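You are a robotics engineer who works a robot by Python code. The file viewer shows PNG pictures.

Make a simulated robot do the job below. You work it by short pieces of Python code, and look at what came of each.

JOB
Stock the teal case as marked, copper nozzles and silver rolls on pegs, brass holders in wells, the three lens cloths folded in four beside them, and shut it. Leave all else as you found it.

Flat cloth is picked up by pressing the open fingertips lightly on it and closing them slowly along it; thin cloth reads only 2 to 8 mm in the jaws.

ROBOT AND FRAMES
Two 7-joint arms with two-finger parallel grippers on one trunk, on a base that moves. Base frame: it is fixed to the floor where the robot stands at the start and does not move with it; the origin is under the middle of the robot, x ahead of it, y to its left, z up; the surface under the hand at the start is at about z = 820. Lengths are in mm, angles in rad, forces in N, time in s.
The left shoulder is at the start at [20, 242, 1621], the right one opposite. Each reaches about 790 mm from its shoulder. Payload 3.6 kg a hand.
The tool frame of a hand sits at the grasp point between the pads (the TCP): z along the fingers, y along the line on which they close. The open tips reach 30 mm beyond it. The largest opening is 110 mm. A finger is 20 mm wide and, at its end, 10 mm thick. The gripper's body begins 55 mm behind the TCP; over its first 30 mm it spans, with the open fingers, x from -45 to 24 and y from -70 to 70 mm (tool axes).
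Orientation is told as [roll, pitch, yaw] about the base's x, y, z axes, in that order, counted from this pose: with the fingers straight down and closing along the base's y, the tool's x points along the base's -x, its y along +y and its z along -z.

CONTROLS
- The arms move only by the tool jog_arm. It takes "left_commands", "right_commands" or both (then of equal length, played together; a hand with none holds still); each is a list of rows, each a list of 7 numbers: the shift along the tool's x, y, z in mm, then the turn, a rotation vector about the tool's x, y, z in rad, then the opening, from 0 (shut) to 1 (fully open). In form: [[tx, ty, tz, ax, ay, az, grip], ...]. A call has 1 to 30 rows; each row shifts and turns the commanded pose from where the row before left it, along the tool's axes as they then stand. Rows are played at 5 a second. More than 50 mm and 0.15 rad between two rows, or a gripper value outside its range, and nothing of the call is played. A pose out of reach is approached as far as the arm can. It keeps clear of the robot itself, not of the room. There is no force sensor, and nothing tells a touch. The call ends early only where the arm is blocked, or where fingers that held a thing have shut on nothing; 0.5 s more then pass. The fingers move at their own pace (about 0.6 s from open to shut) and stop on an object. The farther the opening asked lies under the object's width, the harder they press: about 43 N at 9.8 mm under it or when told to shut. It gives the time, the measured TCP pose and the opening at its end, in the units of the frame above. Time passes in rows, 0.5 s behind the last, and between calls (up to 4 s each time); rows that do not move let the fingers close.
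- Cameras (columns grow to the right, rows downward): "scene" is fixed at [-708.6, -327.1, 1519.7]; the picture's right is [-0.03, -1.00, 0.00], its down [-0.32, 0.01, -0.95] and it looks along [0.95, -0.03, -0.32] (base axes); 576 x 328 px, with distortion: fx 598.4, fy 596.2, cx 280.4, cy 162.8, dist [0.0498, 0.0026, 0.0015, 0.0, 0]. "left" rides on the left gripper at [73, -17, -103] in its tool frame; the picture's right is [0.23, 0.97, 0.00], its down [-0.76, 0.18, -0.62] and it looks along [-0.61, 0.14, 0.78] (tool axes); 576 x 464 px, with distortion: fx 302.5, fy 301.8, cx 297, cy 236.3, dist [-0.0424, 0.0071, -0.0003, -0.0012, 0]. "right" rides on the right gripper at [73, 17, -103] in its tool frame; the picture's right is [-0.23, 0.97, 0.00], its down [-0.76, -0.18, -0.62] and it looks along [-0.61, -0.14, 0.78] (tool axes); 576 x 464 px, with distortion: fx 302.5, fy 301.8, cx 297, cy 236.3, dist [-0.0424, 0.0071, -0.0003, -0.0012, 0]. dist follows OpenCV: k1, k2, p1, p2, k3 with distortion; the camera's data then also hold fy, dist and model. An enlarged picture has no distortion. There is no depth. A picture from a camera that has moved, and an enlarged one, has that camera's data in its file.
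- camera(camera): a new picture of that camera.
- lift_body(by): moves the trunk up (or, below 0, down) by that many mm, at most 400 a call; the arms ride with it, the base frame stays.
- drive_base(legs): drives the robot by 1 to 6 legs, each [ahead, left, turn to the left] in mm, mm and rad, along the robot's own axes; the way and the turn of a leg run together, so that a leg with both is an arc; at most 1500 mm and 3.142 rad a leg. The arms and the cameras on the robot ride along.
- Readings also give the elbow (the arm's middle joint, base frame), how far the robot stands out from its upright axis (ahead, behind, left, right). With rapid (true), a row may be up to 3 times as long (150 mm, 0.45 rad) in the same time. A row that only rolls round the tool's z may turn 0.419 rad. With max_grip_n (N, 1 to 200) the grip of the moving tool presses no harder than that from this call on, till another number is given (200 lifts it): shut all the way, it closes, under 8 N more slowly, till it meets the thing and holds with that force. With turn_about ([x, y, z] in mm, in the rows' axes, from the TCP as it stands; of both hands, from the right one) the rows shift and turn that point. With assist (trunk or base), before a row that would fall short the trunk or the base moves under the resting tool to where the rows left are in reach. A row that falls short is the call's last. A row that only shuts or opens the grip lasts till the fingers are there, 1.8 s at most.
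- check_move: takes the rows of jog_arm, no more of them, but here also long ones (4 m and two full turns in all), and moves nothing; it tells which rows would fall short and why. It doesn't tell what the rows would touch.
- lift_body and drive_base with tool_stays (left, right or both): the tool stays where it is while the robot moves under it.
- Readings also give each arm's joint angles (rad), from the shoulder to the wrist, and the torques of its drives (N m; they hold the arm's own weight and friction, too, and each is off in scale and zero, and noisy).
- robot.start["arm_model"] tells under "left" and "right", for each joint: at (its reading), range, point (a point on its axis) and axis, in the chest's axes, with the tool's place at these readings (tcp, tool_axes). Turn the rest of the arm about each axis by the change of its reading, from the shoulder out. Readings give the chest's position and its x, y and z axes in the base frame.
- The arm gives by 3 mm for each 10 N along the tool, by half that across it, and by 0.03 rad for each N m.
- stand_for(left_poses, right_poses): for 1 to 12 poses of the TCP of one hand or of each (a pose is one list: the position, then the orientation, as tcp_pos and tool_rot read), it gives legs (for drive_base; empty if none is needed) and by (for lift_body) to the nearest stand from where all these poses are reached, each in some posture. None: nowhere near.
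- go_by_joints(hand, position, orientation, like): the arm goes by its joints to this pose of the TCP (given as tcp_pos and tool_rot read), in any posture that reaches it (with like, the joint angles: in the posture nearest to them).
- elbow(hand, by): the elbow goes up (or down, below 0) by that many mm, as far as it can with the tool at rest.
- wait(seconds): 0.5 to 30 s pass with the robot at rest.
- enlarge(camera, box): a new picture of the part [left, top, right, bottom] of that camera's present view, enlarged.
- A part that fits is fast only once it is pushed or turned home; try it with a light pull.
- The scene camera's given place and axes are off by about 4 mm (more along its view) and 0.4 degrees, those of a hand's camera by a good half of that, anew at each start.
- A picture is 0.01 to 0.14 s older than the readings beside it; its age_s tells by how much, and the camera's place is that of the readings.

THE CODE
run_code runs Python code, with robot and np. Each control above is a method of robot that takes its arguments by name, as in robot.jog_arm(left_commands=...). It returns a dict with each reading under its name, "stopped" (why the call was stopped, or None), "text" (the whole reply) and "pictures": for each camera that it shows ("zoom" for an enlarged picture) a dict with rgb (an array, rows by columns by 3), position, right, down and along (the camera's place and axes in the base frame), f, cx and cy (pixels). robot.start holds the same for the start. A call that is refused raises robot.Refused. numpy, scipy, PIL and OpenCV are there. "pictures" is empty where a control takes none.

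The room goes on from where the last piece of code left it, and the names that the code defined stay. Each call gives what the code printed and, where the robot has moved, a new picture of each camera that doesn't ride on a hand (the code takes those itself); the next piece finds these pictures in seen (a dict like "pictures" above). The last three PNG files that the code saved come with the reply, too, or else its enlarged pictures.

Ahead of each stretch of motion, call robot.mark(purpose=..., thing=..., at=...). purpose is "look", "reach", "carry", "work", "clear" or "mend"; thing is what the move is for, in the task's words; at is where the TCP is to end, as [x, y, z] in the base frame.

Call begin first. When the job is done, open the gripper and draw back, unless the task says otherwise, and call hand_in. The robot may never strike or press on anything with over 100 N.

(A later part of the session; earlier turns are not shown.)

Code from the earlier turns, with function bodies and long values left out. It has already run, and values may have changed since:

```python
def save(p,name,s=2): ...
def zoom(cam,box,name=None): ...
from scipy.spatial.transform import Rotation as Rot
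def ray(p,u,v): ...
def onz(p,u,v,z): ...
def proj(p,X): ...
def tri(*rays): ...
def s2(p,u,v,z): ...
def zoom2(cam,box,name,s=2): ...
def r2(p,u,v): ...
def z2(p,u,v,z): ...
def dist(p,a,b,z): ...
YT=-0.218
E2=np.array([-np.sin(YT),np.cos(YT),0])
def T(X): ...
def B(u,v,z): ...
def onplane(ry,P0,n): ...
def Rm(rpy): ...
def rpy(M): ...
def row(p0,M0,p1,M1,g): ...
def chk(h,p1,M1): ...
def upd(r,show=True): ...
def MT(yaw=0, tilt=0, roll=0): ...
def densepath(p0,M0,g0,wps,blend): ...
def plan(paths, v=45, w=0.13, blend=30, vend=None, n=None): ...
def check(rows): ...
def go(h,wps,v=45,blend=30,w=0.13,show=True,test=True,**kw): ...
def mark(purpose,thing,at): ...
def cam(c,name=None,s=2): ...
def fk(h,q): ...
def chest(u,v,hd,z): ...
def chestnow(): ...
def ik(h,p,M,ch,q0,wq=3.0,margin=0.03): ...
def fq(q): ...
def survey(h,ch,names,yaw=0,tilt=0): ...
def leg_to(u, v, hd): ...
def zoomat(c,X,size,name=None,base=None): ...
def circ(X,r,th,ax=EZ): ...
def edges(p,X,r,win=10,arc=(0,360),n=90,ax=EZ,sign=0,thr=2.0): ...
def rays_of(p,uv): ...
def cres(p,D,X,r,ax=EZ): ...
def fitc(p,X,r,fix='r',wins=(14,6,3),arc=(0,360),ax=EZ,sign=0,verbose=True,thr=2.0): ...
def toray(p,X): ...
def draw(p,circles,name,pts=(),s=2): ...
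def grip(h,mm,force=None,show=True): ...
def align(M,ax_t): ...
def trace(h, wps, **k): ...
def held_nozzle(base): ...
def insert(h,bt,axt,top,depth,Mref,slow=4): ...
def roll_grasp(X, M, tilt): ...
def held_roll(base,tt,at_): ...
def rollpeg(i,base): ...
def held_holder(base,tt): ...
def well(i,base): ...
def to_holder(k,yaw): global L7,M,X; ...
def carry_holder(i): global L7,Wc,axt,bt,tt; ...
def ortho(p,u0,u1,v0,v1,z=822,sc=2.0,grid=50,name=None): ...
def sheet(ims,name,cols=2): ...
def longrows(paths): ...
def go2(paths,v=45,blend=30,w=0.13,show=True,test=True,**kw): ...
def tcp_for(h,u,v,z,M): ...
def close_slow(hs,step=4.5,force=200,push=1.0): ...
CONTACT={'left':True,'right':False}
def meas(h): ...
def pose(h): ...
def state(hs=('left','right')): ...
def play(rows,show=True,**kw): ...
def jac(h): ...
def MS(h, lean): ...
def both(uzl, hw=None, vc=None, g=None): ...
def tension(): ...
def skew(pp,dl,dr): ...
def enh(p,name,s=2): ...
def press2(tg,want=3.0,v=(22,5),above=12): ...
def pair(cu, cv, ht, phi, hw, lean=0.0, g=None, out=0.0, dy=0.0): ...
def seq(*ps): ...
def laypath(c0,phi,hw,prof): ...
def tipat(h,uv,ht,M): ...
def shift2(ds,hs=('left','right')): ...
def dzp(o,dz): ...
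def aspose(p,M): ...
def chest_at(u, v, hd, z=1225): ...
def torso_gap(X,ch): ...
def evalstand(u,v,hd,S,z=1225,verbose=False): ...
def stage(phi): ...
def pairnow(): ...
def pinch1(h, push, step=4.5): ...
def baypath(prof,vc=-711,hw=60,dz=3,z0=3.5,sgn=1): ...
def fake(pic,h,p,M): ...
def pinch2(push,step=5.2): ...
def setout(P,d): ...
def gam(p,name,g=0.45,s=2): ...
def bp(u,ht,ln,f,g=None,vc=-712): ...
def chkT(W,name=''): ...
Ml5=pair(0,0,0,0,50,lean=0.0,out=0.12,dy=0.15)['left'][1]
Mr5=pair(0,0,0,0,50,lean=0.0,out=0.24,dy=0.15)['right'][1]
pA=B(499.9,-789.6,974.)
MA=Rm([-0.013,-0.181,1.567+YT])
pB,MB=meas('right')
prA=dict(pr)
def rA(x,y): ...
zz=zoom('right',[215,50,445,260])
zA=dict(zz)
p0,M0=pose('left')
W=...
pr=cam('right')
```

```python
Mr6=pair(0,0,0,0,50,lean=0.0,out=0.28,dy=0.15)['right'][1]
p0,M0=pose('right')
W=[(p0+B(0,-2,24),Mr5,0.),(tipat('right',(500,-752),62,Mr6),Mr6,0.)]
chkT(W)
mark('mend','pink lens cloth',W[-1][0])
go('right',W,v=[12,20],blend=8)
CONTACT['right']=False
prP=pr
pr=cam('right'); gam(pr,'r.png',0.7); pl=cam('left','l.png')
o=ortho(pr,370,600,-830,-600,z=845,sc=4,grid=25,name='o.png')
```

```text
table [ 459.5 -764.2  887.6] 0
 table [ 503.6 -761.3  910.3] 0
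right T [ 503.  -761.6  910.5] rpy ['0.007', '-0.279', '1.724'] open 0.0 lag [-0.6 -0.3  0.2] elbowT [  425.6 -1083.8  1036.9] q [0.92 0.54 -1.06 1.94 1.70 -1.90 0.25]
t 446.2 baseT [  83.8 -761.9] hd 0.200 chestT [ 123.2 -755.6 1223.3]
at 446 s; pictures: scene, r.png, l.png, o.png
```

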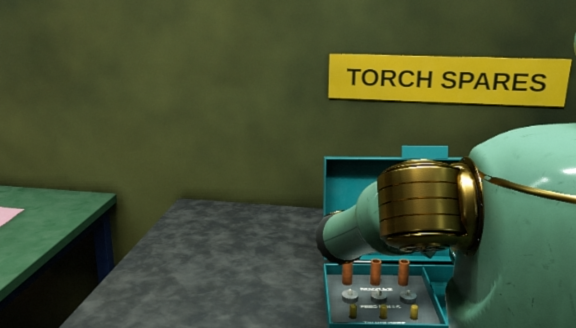

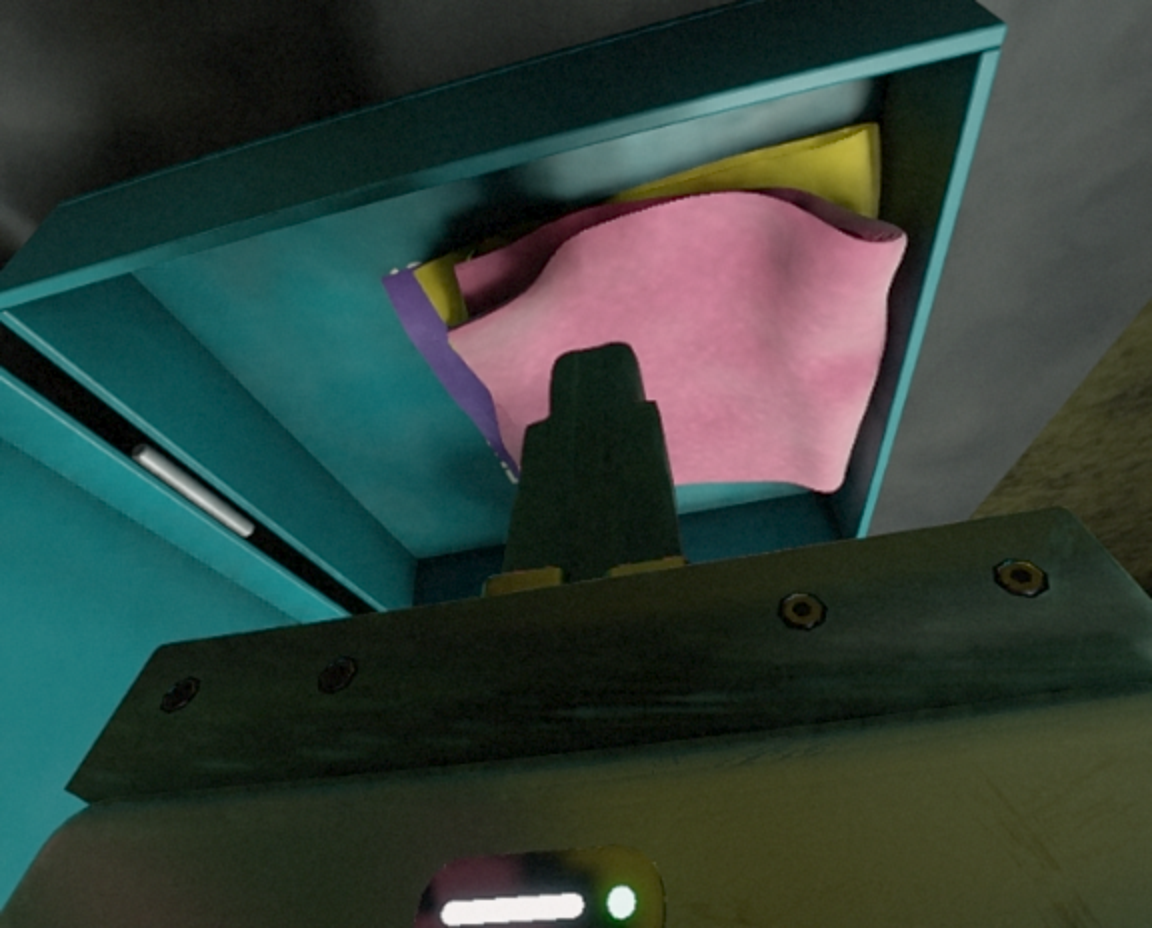

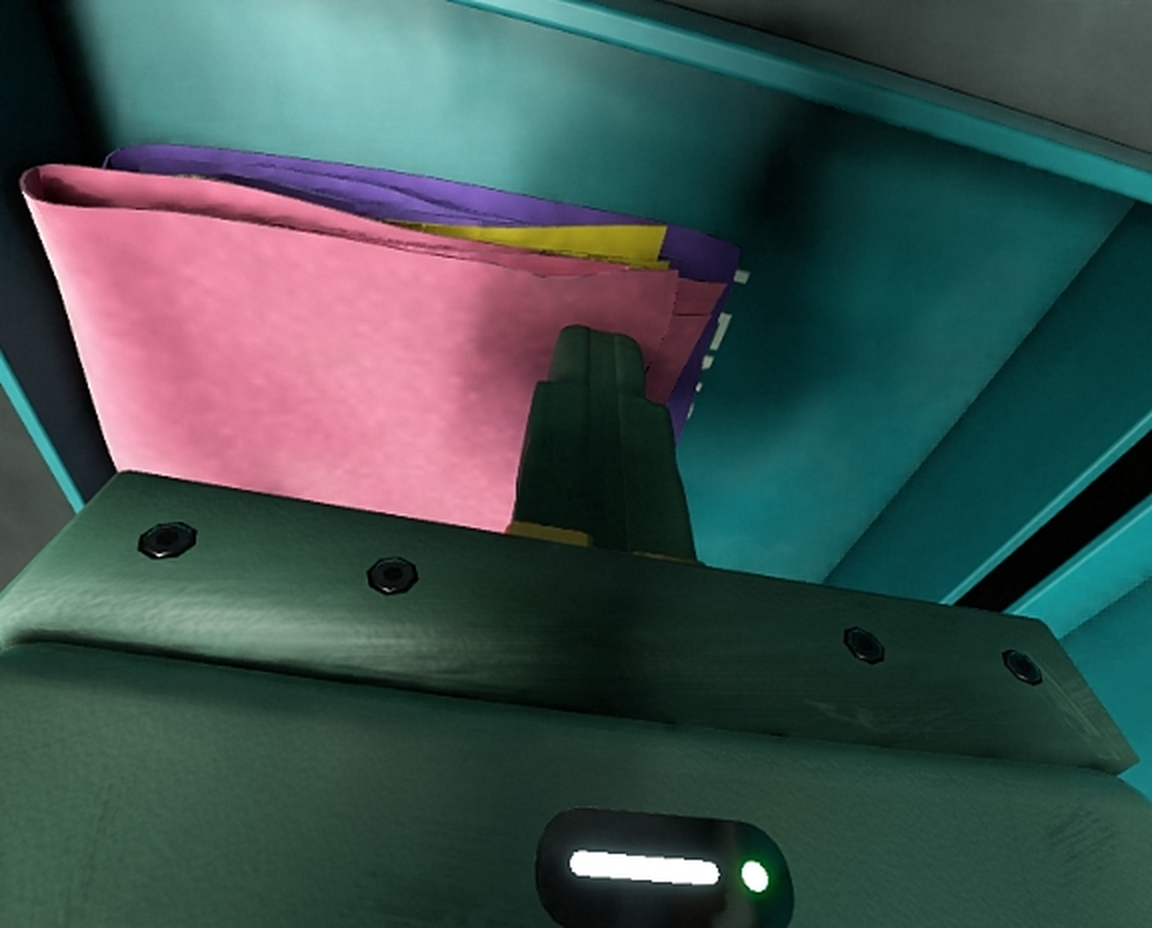

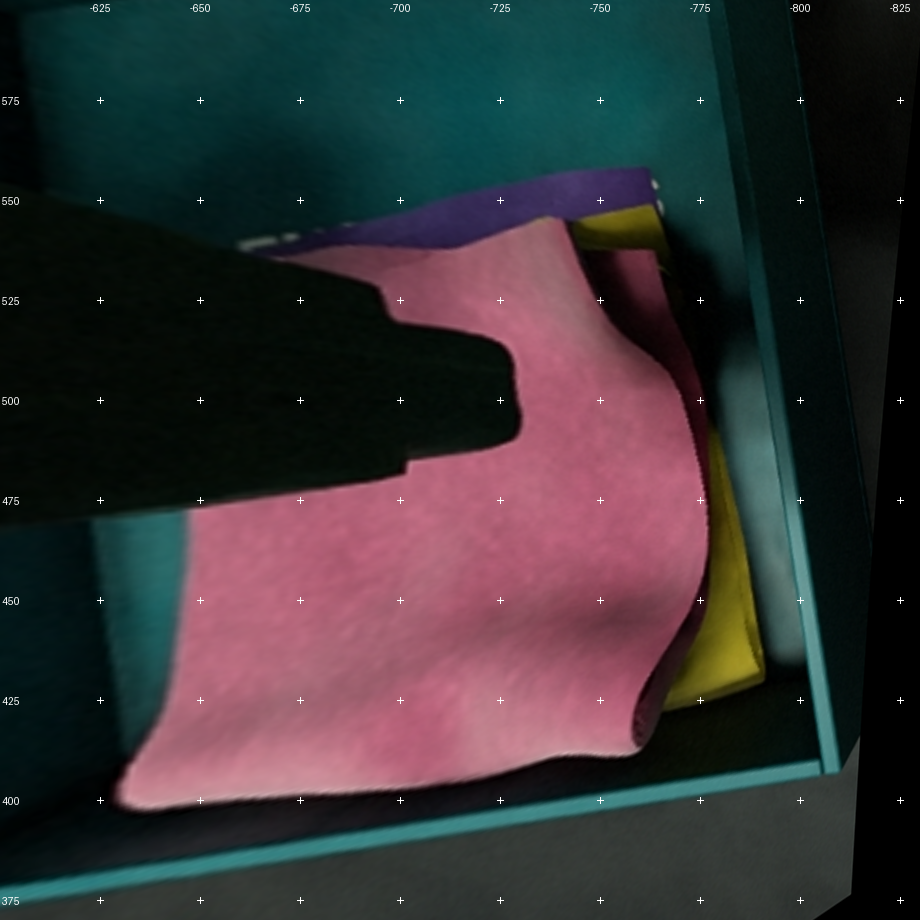

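```python
for nm,a_,b_ in (('near right',(777,368),(907,237)),('yellow near right',(740,240),(878,124)),('bottom far right',(261,403),(454,265)),('yellow far right',(236,397),(414,268)),('purple far right',(206,403),(382,276))):
    X,e_=tri(r2(prP,*a_),r2(pr,*b_)); print(nm,T(X),np.round(e_,1))
for z in (850,856,862): print(z,T(z2(pr,448,335,z)))
z2_=zoom('right',[180,50,470,284]); gam(z2_,'z2.png',0.7)
z3=zoom('right',[185,105,305,201]); gam(z3,'z3.png',0.6)
```

```text
near right [ 416.9 -764.8  850.5] [2.1 2.1]
yellow near right [ 424.9 -787.   834. ] [1.5 1.5]
bottom far right [ 538.4 -761.2  840.8] [0.3 0.3]
yellow far right [ 553.5 -752.7  827.9] [0.1 0.1]
purple far right [ 565.1 -749.   825. ] [0. 0.]
850 [ 543.7 -743.9  850. ]
856 [ 541.9 -748.9  856. ]
862 [ 540.2 -753.9  862. ]
at 446 s; pictures: z2.png, z3.png
```

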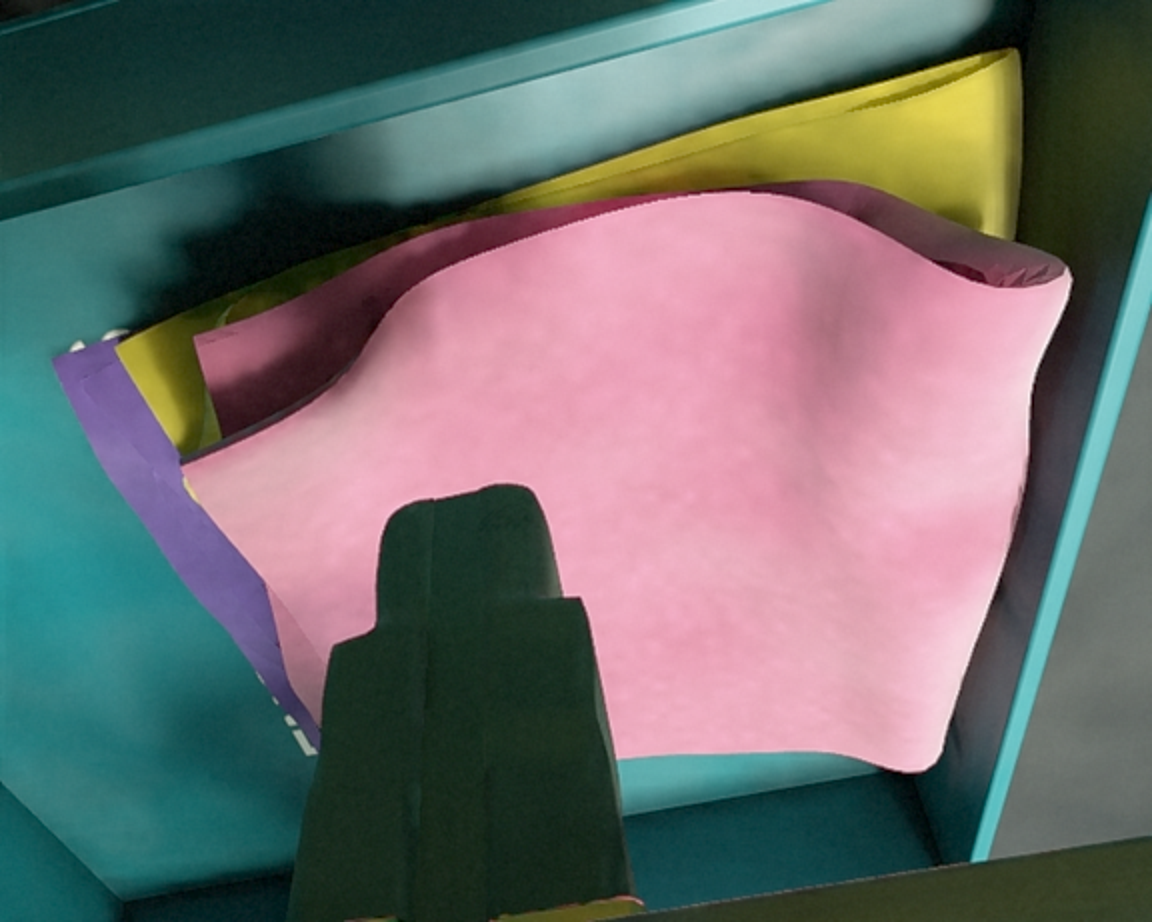

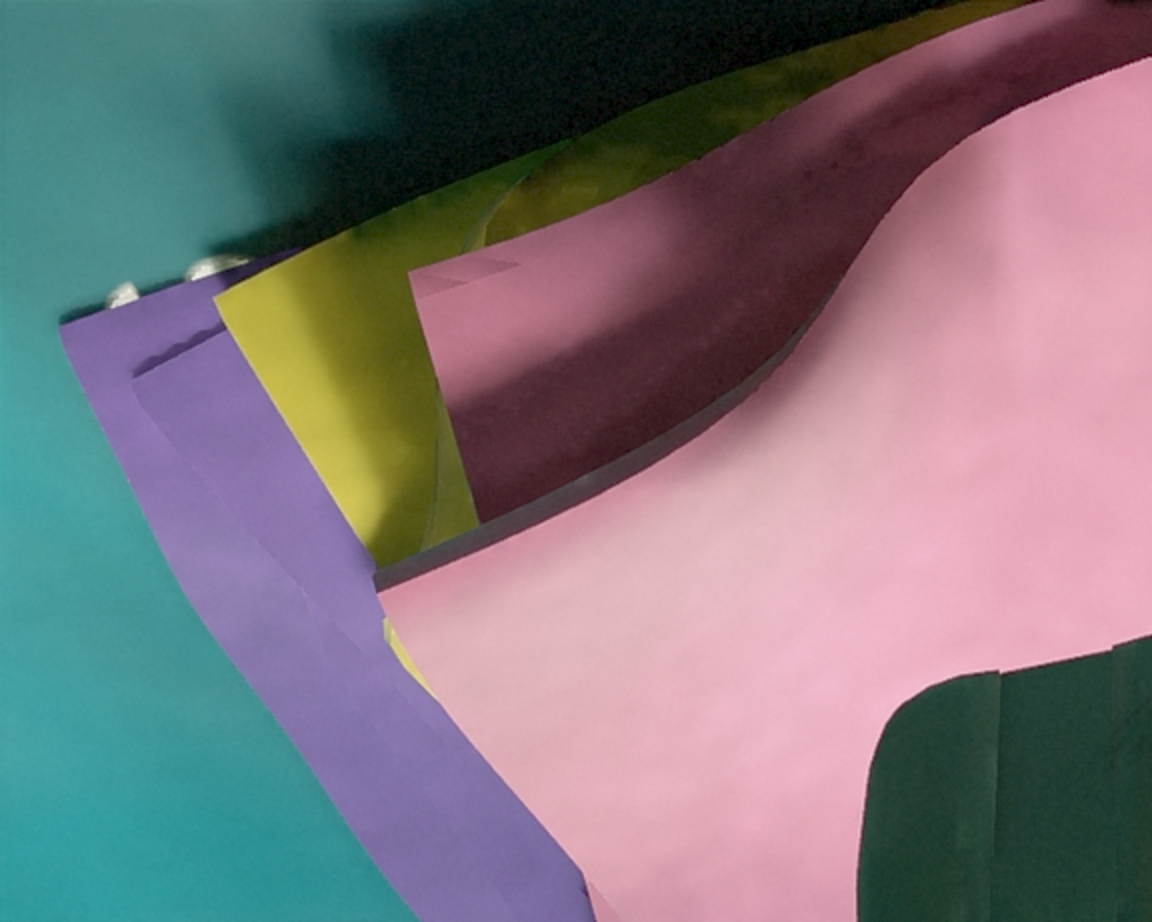

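```python
for nm,px in dict(fr_outer=(1005,23),fw_outer=(868,537),fw_inner=(859,537),fw_inner2=(983,52),br_outer=(0,292)).items():
    print(nm,T(z2(pr,px[0],px[1],864)))
def pinchM(ang,out=0.08): return pair(0,0,0,0,50,lean=0.0,out=0,dy=ang)['right'][1]@Rot.from_rotvec([0,1,0]).as_matrix().T@Rot.from_rotvec([0,1,0]).as_matrix()
def MSy(h,lean,out=0.,ang=0.):
    # lean about the case's long axis, then wrist outward about the closing axis, whole thing turned by ang about z
    M=MS(h,lean); best=None
    for s in (1,-1):
        M2=M@Rot.from_rotvec([0,s*out,0]).as_matrix()
        if out==0 or (-(M2[:,2]@E2))*(1 if h=='left' else -1)*np.sign(out)>0: best=M2
    return Rot.from_rotvec([0,0,ang]).as_matrix()@best
Mp0=MSy('right',0,0.08,0.153); Mp1=MSy('right',0,0.08,0.0)
g0=tipat('right',(417.3,-788.2),30,Mp0); g1=tipat('right',(342.3,-797),30,Mp1)
print(T(g0),T(g1))
HG=np.array([575.,867.]); RT=266.
def fork(th,lam,L,g,v=-592,out=0.,side=0.,ang=0.):
    # tab end lies L deep in the fork; the tab's mid-depth is centred between the pads (side shifts the fork toward the upper finger)
    th=np.radians(th); lam=np.radians(lam); psi=lam+th-np.pi/2
    E=HG+RT*np.array([-np.cos(th),np.sin(th)]); a=np.array([np.sin(lam),-np.cos(lam)]); b=np.array([np.cos(lam),np.sin(lam)])
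    tip=E+L*a+(-0.5*L*np.tan(psi)+side)*b
    M=MSy('left',lam,out,ang)
    return (B(tip[0],v,tip[1])-30*M[:,2],M,g/110)
for out in (0.,0.25,0.45):
    ARC=[fork(105,20,15,26,out=out*0.3),fork(80,27,15,20,out=out*0.5),fork(55,35,15,16,out=out*0.7),fork(28,47,13,16,out=out*0.9),fork(0,60,11,16,out=out)]
    print('out',out); trace('left',ARC)
    print([round(torso_gap(w_[0]-235*w_[1][:,2],chestnow())-45) for w_ in ARC])
    print(check(longrows({'left':[(B(480,-560,1000),MSy('left',0.1,0.1),0.2),(B(530,-580,1170),ARC[0][1],0.2)]+ARC,'right':[(g0+[0,0,40],Mp0,.2)]+[(B(380,-960,980),Mp1,.2)]*6})))
print(check(longrows({'left':[(B(480,-560,1000),MSy('left',0.1,0.1),0.2)]*3,'right':[(g0+[0,0,40],Mp0,.2),(g0,Mp0,.2),(g1,Mp1,.2)]})))
```

```text
fr_outer [ 420.  -816.9  864. ]
fw_outer [ 386.5 -618.3  864. ]
fw_inner [ 390.9 -619.2  864. ]
fw_inner2 [ 422.2 -812.2  864. ]
br_outer [ 640.  -783.1  864. ]
[ 420.1 -791.7  879.4] [ 344.5 -800.9  879.4]
out 0.0
   [ 633.8 -592.  1136.2] [1.62 0.28 -1.16 1.44 1.91 -2.14 0.02] err 0 [ 383.8 -394.2 1212.3]
   [ 520.  -592.  1141.3] [1.68 0.53 -1.26 2.06 1.99 -2.13 0.42] err 0 [ 346.7 -328.6 1227.9]
   [ 413.8 -592.  1097.2] [1.73 0.59 -1.43 2.48 1.90 -2.13 0.81] err 18 [ 333.8 -312.6 1235.7]
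   [ 328.9 -592.  1004.7] [1.85 -0.13 -2.21 2.48 1.76 -2.36 1.94] err 83 [ 406.1 -515.3 1254.9]
   [ 294.1 -592.   879.2] [1.08 0.42 -2.51 2.44 0.68 -2.83 1.74] err 0 [ 294.2 -361.4 1034.4]
[284, 155, 38, -53, -68]
left hand would fall short: row 5, 6, 7 (row 5: joint 4 at its end (1 is at the shoulder); short by 14.0 mm and 0.017 rad; the last pose is in reach with the trunk moved by 50.0 mm; with assist the robot looks for a place from which the rows are in reach)
right hand would fall short: row 2, 3, 4, 5, 6, 7 (row 2: joint 4 at its end (1 is at the shoulder); short by 85.0 mm and 0.07 rad; the last pose is in reach with the trunk moved by 100.0 mm; with assist the robot looks for a place from which the rows are in reach)
out 0.25
   [ 633.8 -589.8 1136.2] [1.59 0.31 -1.11 1.45 1.91 -2.09 -0.04] err 0 [ 379.9 -386.2 1203.5]
   [ 520.1 -588.3 1141.1] [1.57 0.58 -1.13 2.08 1.95 -2.05 0.29] err 0 [ 335.3 -314.9 1201.3]
   [ 414.1 -586.8 1096.8] [1.50 0.73 -1.20 2.48 1.81 -1.98 0.49] err 25 [ 301.6 -282.1 1184.9]
   [ 329.4 -585.3 1004.2] [1.31 0.94 -1.66 2.48 0.94 -1.24 0.12] err 111 [ 236.3 -246.7 1141.2]
   [ 294.9 -584.6  878.8] [0.73 0.95 -2.09 2.47 -0.46 -1.54 0.64] err 0 [ 148.7 -258.9 1048.1]
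[291, 171, 69, 4, -4]
left hand would fall short: row 5, 6, 7 (row 5: joint 4 at its end (1 is at the shoulder); short by 21.0 mm and 0.035 rad; another posture of the arm reaches the last pose; with assist the robot looks for a place from which the rows are in reach)
right hand would fall short: row 2, 3, 4, 5, 6, 7 (row 2: joint 4 at its end (1 is at the shoulder); short by 85.0 mm and 0.07 rad; the last pose is in reach with the trunk moved by 100.0 mm; with assist the robot looks for a place from which the rows are in reach)
out 0.45
   [ 633.9 -588.  1136. ] [1.56 0.33 -1.07 1.46 1.91 -2.06 -0.08] err 0 [ 376.7 -380.4 1196.4]
   [ 520.3 -585.3 1140.6] [1.49 0.61 -1.04 2.09 1.93 -1.98 0.18] err 0 [ 325.3 -306.2 1181.4]
   [ 414.7 -582.7 1096. ] [1.30 0.82 -1.01 2.48 1.76 -1.81 0.22] err 25 [ 268.1 -263.9 1148.6]
   [ 330.7 -580.2 1003.1] [0.76 1.29 -1.33 2.48 0.61 -0.48 -0.43] err 88 [ 109.4 -213.6 1134.8]
   [ 296.7 -579.   877.8] [0.12 1.15 -1.33 2.43 -0.72 -0.79 0.30] err 0 [  47.8 -245.6 1067.2]
[298, 186, 98, 51, 47]
left hand would fall short: row 5, 6, 7 (row 5: joint 4 at its end (1 is at the shoulder); short by 21.0 mm and 0.035 rad; another posture of the arm reaches the last pose; with assist the robot looks for a place from which the rows are in reach)
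right hand would fall short: row 2, 3, 4, 5, 6, 7 (row 2: joint 4 at its end (1 is at the shoulder); short by 85.0 mm and 0.07 rad; the last pose is in reach with the trunk moved by 100.0 mm; with assist the robot looks for a place from which the rows are in reach)
every row is in reach
at 446 s; pictures: scene
```

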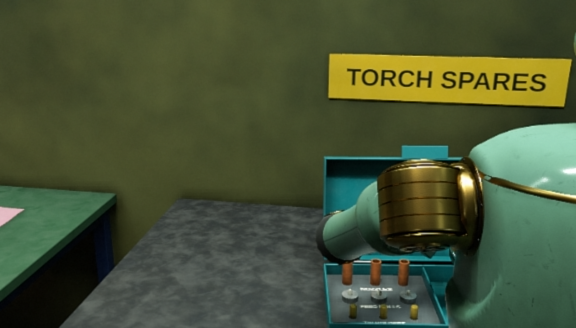

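```python
Mp0=MSy('right',0,0.08,0.16)
g0=tipat('right',(417.6,-789.5),30,Mp0)
p0,M0=pose('left'); Mw=MSy('left',0.1,0.1)
P={'left':[(p0+B(0,2,35),M0,0.),(B(480,-560,1000),Mw,0.)],'right':[(tipat('right',(480,-762),64,Mr6),Mr6,6/110),(g0+[0,0,28],Mp0,24/110)]}
for h in P: chkT(P[h],h)
mark('mend','teal case (back to its place)',g0)
go2(P,v=[14,34],blend=12)
CONTACT['left']=False
pr=cam('right'); gam(pr,'r.png',0.7); pl=cam('left','l.png')
o=sheet([ortho(pr,370,520,-850,-700,z=864,sc=4,grid=25),ortho(pl,330,630,-660,-360,z=864,sc=2,grid=50)],'o.png')
```

```text
left table [ 518.8 -645.9  899.1] 0
left table [ 480. -560. 1000.] 0
right table [ 483.6 -771.3  912.3] 6
right table [ 420.4 -793.   907.4] 24
left T [ 479.7 -561.4 1000.9] rpy ['0.100', '-0.098', '-1.580'] open 0.0 lag [-0.3 -1.4  0.9] elbowT [ 308.9 -302.4 1135.2] q [1.32 0.65 -1.25 2.02 1.98 -2.03 0.20]
right T [ 421.2 -793.6  907. ] rpy ['-0.000', '-0.079', '1.726'] open 25.1 lag [ 0.8 -0.6 -0.4] elbowT [  429.8 -1094.   1049. ] q [0.98 0.59 -1.29 2.22 1.75 -2.12 0.69]
t 448.4 baseT [  83.8 -761.9] hd 0.200 chestT [ 123.4 -755.5 1223.5]
at 448 s; pictures: scene, r.png, l.png, o.png
```

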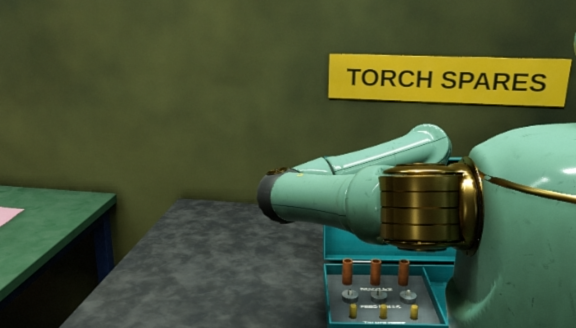

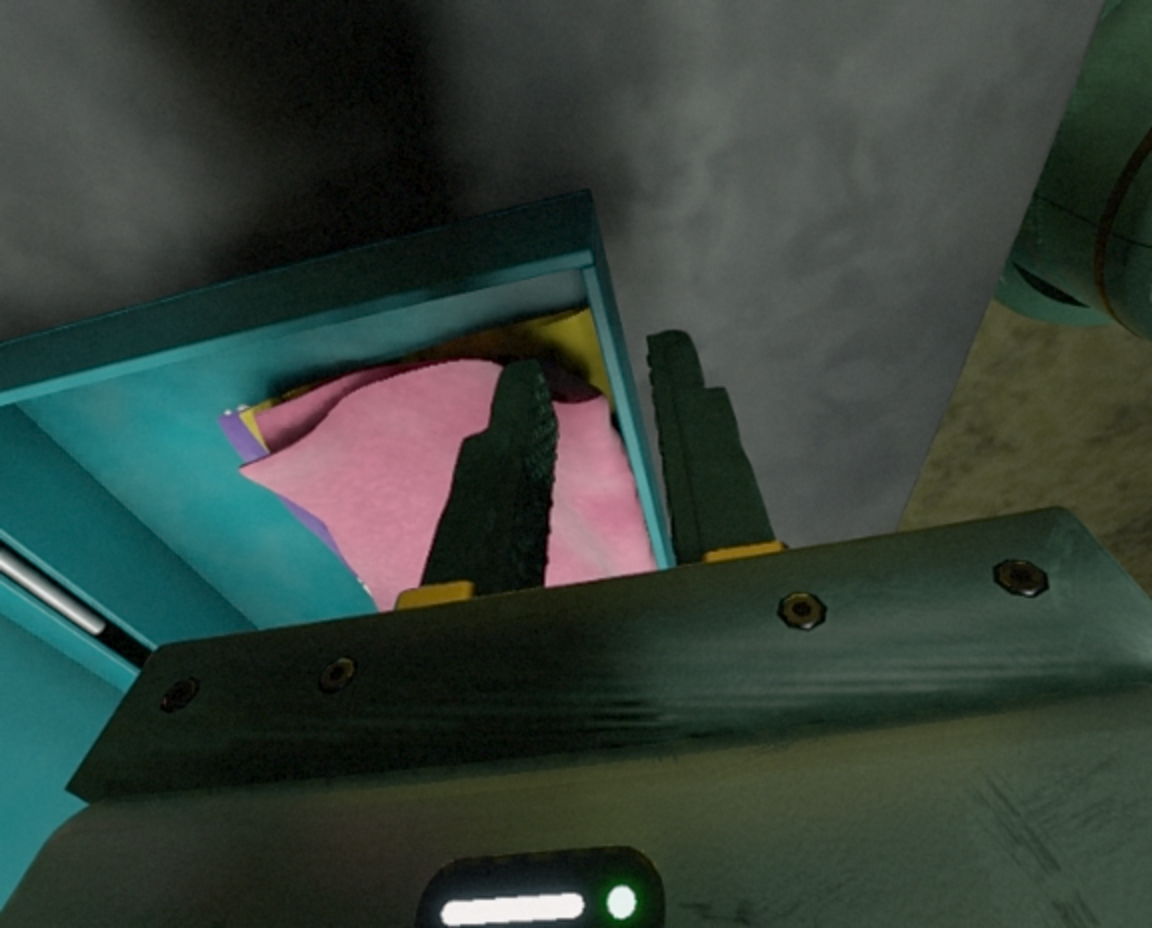

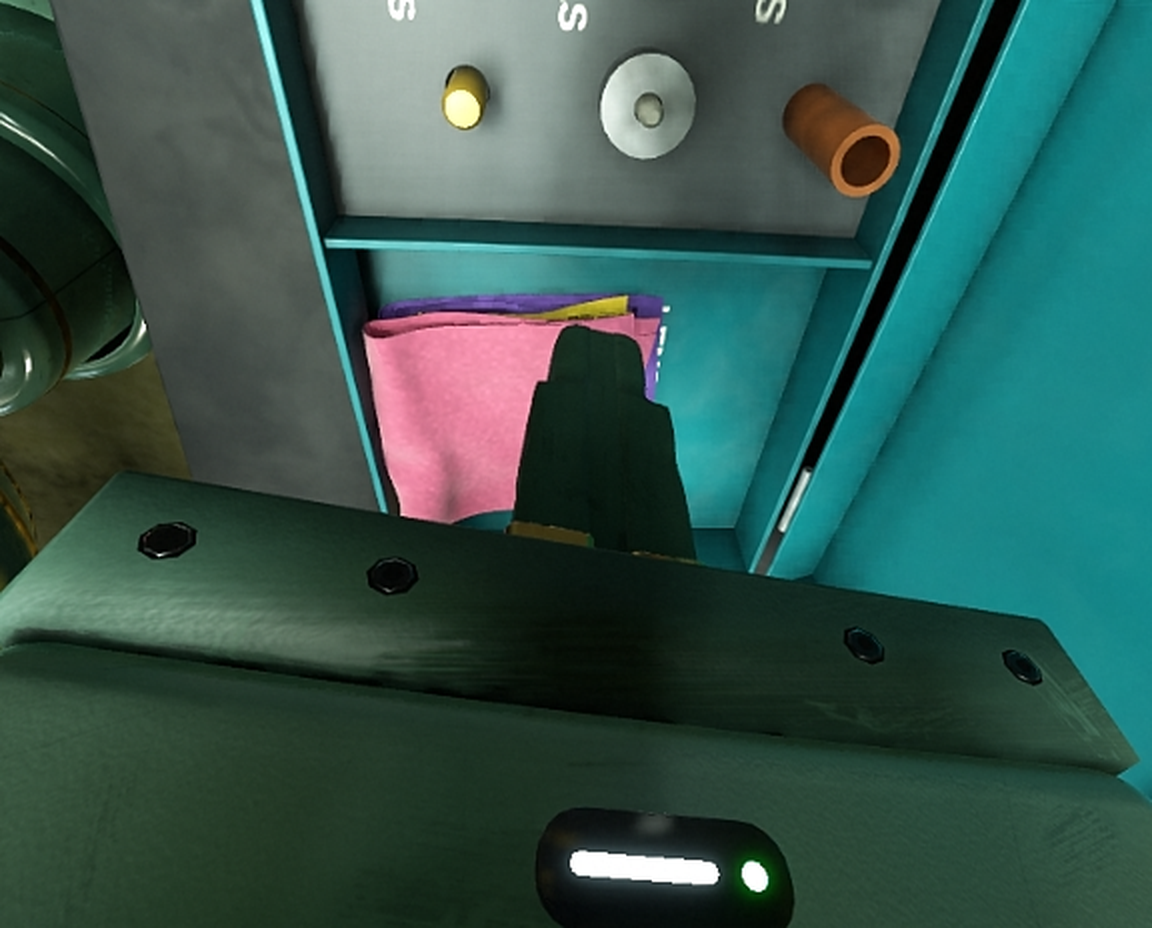

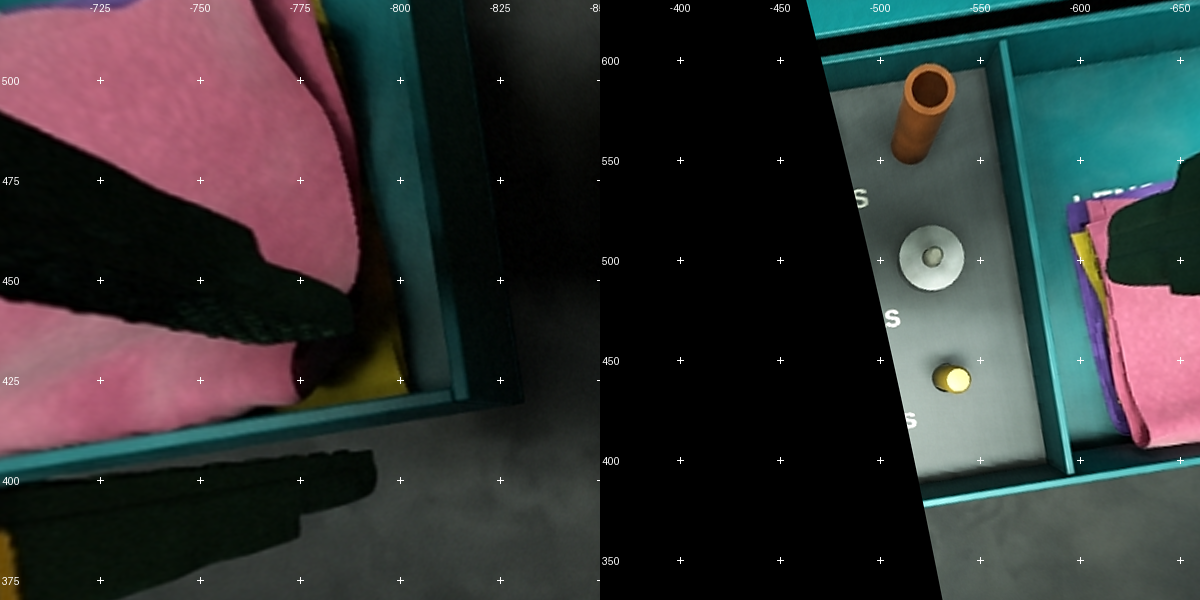

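```python
ga=tipat('right',(416.3,-794),32,Mp0); g0=tipat('right',(418.0,-794),32,Mp0)
W=[(ga+[0,0,16],Mp0,20/110),(ga,Mp0,20/110),(g0,Mp0,6/110)]
chkT(W)
mark('mend','teal case (back to its place)',g0)
go('right',W,v=[10,8,1.2],blend=1)
grip('right',0); state(('right',))
pr=cam('right'); gam(pr,'r.png',0.7); z2_=zoom('right',[230,120,370,233]); gam(z2_,'z2.png',0.55)
```

```text
table [ 419.1 -797.5  897.4] 20
 table [ 419.1 -797.5  881.4] 20
 table [ 420.8 -797.5  881.4] 6
right T [ 419.9 -797.1  881.1] rpy ['-0.005', '-0.085', '1.734'] open 6.2 lag [-0.8  0.3 -0.3] elbowT [  414.8 -1100.3  1033. ] q [0.90 0.60 -1.28 2.19 1.64 -2.07 0.59]
t 450.4 baseT [  83.8 -761.9] hd 0.200 chestT [ 123.3 -755.4 1223.5]
right opening 3.9
right T [ 419.4 -797.1  881.1] rpy ['0.002', '-0.085', '1.729'] open 3.9 lag [-0.5  0.1  0. ] elbowT [  414.8 -1100.3  1033. ] q [0.90 0.60 -1.28 2.19 1.64 -2.06 0.59]
t 451.0 baseT [  83.7 -761.9] hd 0.200 chestT [ 123.1 -755.6 1223.5]
at 451 s; pictures: scene, r.png, z2.png
```

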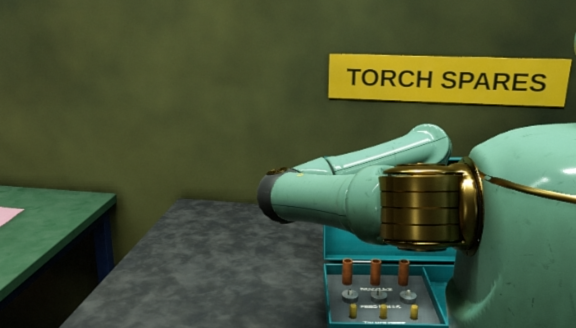

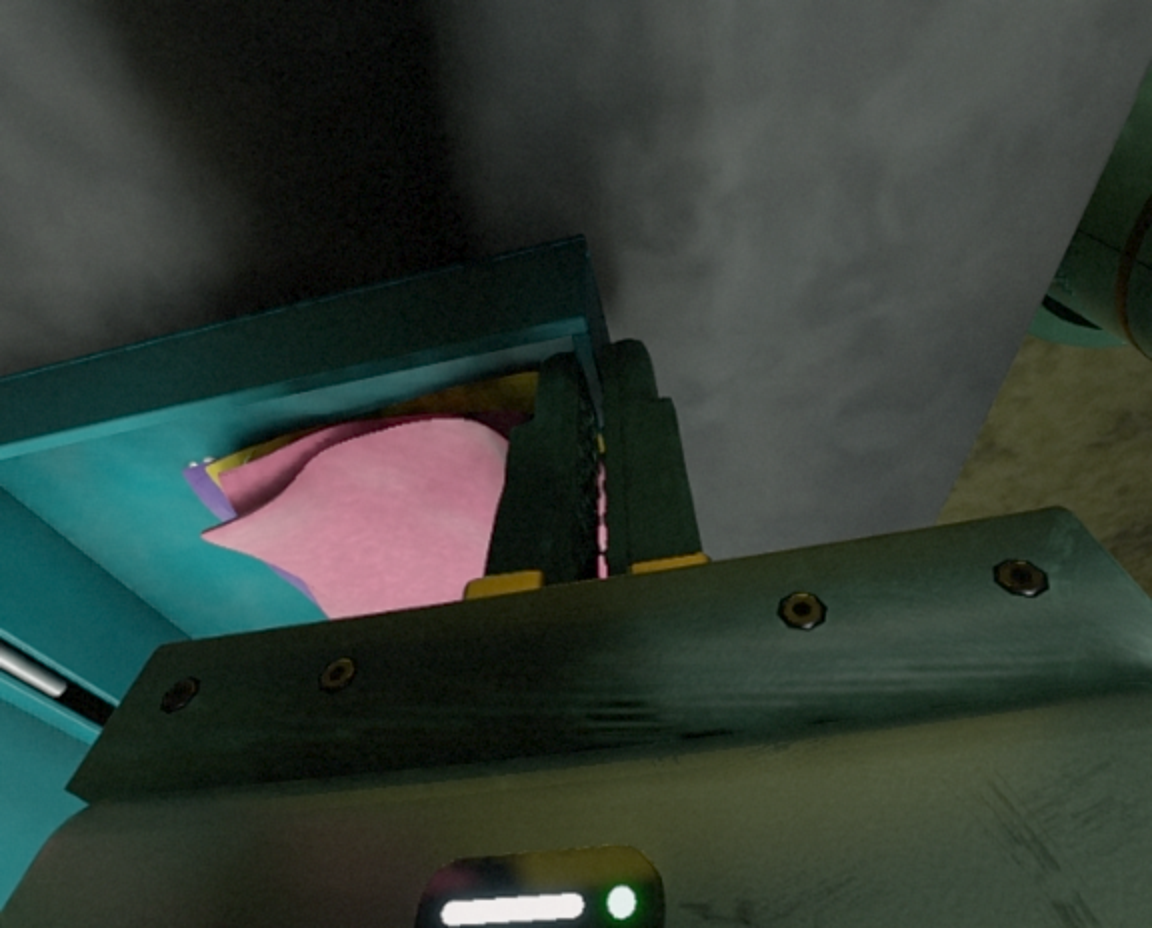

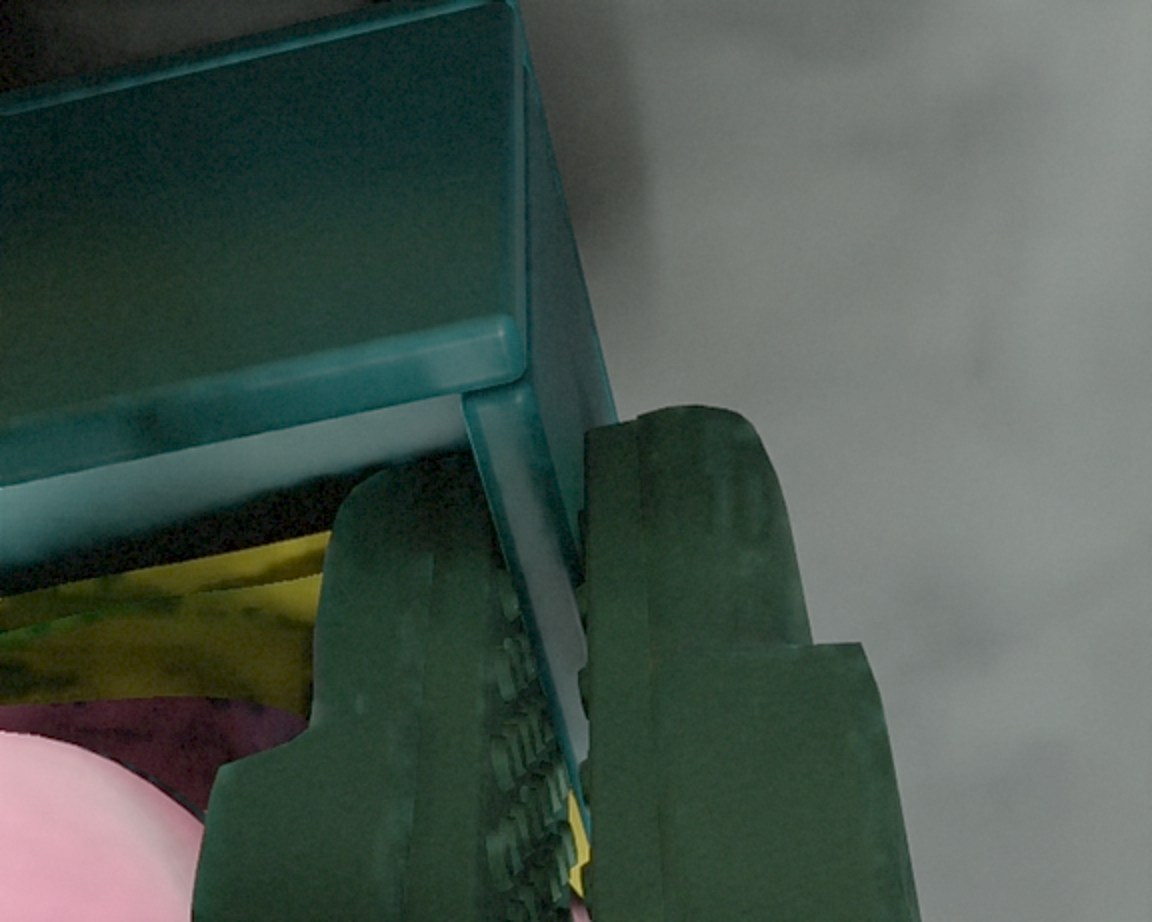

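```python
p0,M0=meas('right'); IC=B(329,-311,0)
def about(a):
    R=Rot.from_rotvec([0,0,a]).as_matrix(); return (IC+R@(p0-IC),R@M0,0.)
W=[about(-0.052),about(-0.104),about(-0.156)]
chkT(W)
mark('mend','teal case (back to its place)',W[-1][0])
go('right',W,v=7,blend=10)
CONTACT['right']=True
pr=cam('right'); gam(pr,'r.png',0.7); pl=cam('left','l.png')
o=sheet([ortho(pr,300,600,-870,-570,z=864,sc=2,grid=50),ortho(pl,300,600,-720,-420,z=864,sc=2,grid=50)],'o.png')
```

```text
table [ 394.  -801.1  881.1] 0
 table [ 368.5 -803.8  881.1] 0
 table [ 342.8 -805.2  881.1] 0
right T [ 350.2 -801.3  881. ] rpy ['-0.005', '-0.089', '1.579'] open 3.9 lag [ 7.4  3.9 -0.1] elbowT [  402.3 -1099.   1019.9] q [0.85 0.59 -1.41 2.39 1.56 -2.15 1.00]
t 454.1 baseT [  83.8 -761.9] hd 0.200 chestT [ 124.9 -754.2 1223.9]
at 454 s; pictures: scene, r.png, l.png, o.png
```

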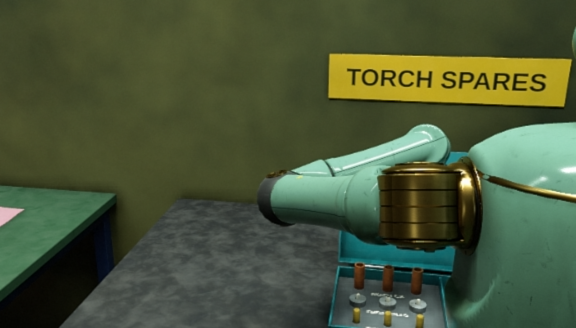

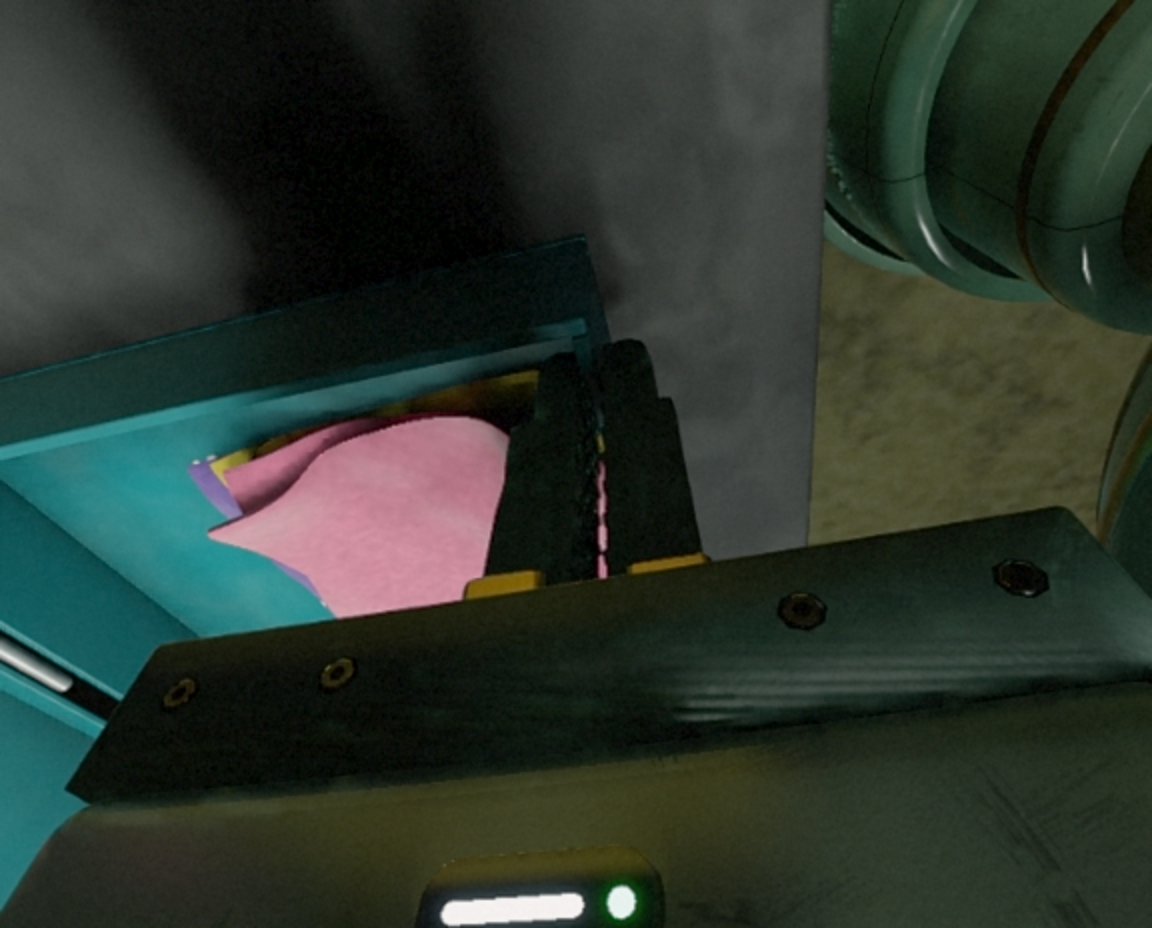

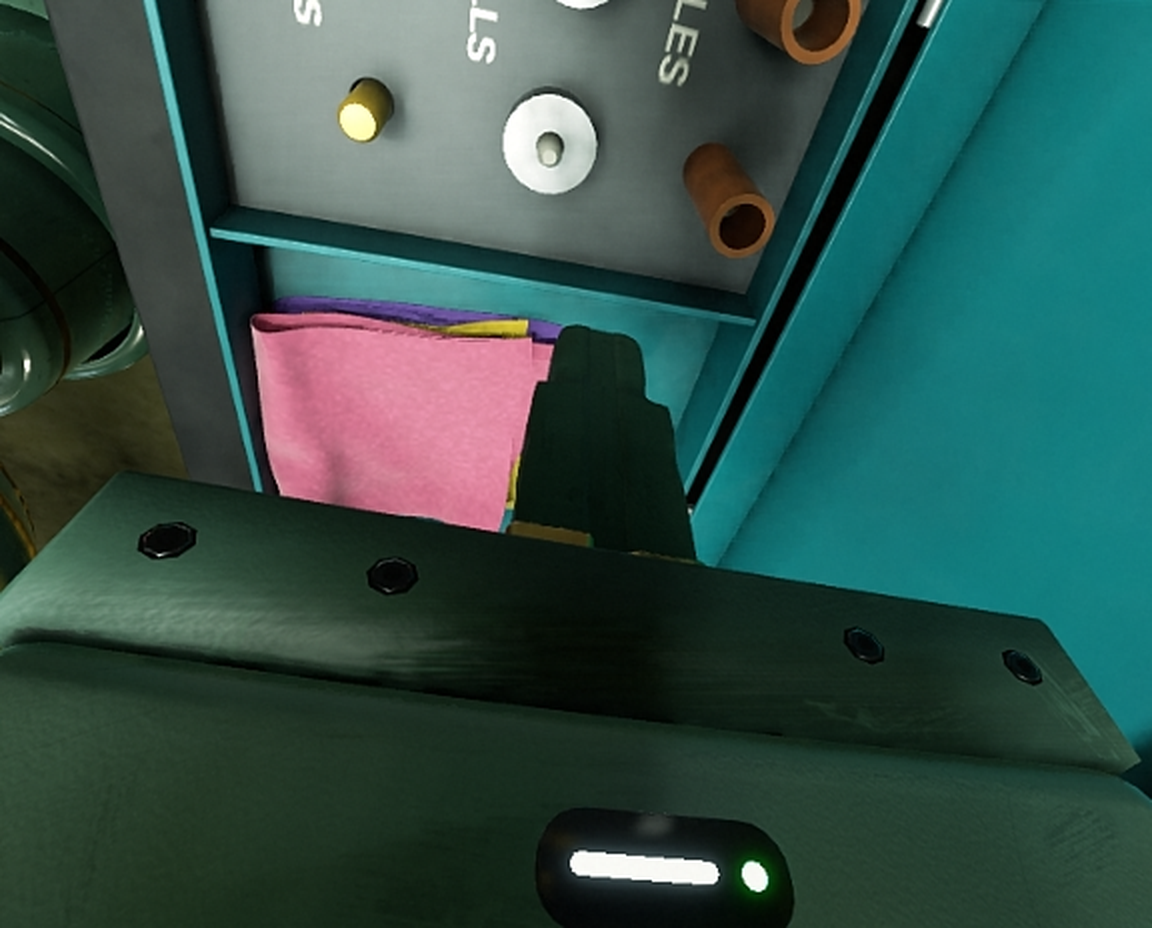

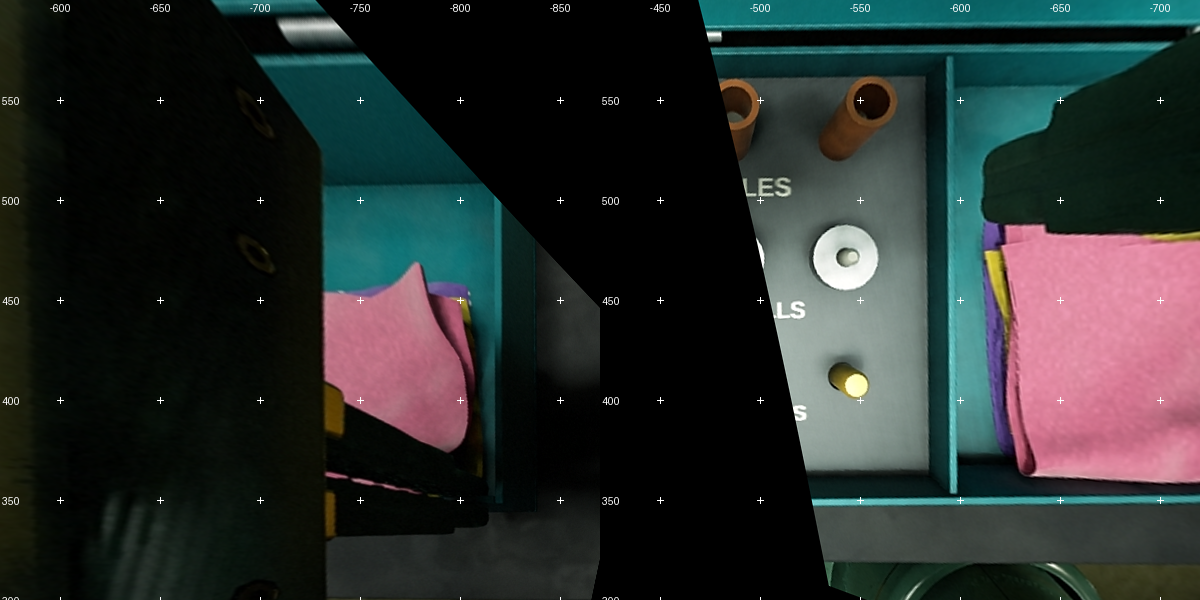

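```python
pm,Mm=meas('right'); pm=pm+B(0.8,0.4,0)
Mr7=MSy('right',0.0,0.15,0.0)
W=[(pm,Mm,0.),(pm+B(-1,0,1),Mm,18/110),(pm+B(-1,0,32),Mm,20/110),(B(440,-900,945),Mr7,60/110)]
chkT(W)
t=check(plan({'right':W},v=[4,1.2,14,35],blend=8)); print(t)
if 'every row' in t:
    mark('clear','teal case',W[-1][0])
    go('right',W,v=[4,1.2,14,35],blend=8)
    CONTACT['right']=False
    pr=cam('right'); gam(pr,'r.png',0.7); pl=cam('left','l.png')
    o=sheet([ortho(pr,300,600,-870,-570,z=864,sc=2,grid=50),ortho(pl,300,600,-720,-420,z=864,sc=2,grid=50)],'o.png')
```

```text
table [ 351.  -800.9  881. ] 0
 table [ 350.  -800.9  882. ] 18
 table [ 350.  -800.9  913. ] 20
 table [ 440. -900.  945.] 60
every row is in reach
right T [ 442.1 -898.9  945.4] rpy ['-0.000', '-0.147', '1.580'] open 60.5 lag [2.1 1.1 0.4] elbowT [  378.2 -1208.   1099.2] q [0.90 1.01 -1.05 2.40 1.82 -1.93 0.49]
t 456.8 baseT [  83.8 -761.9] hd 0.200 chestT [ 123.2 -755.6 1223.2]
at 457 s; pictures: scene, r.png, l.png, o.png
```

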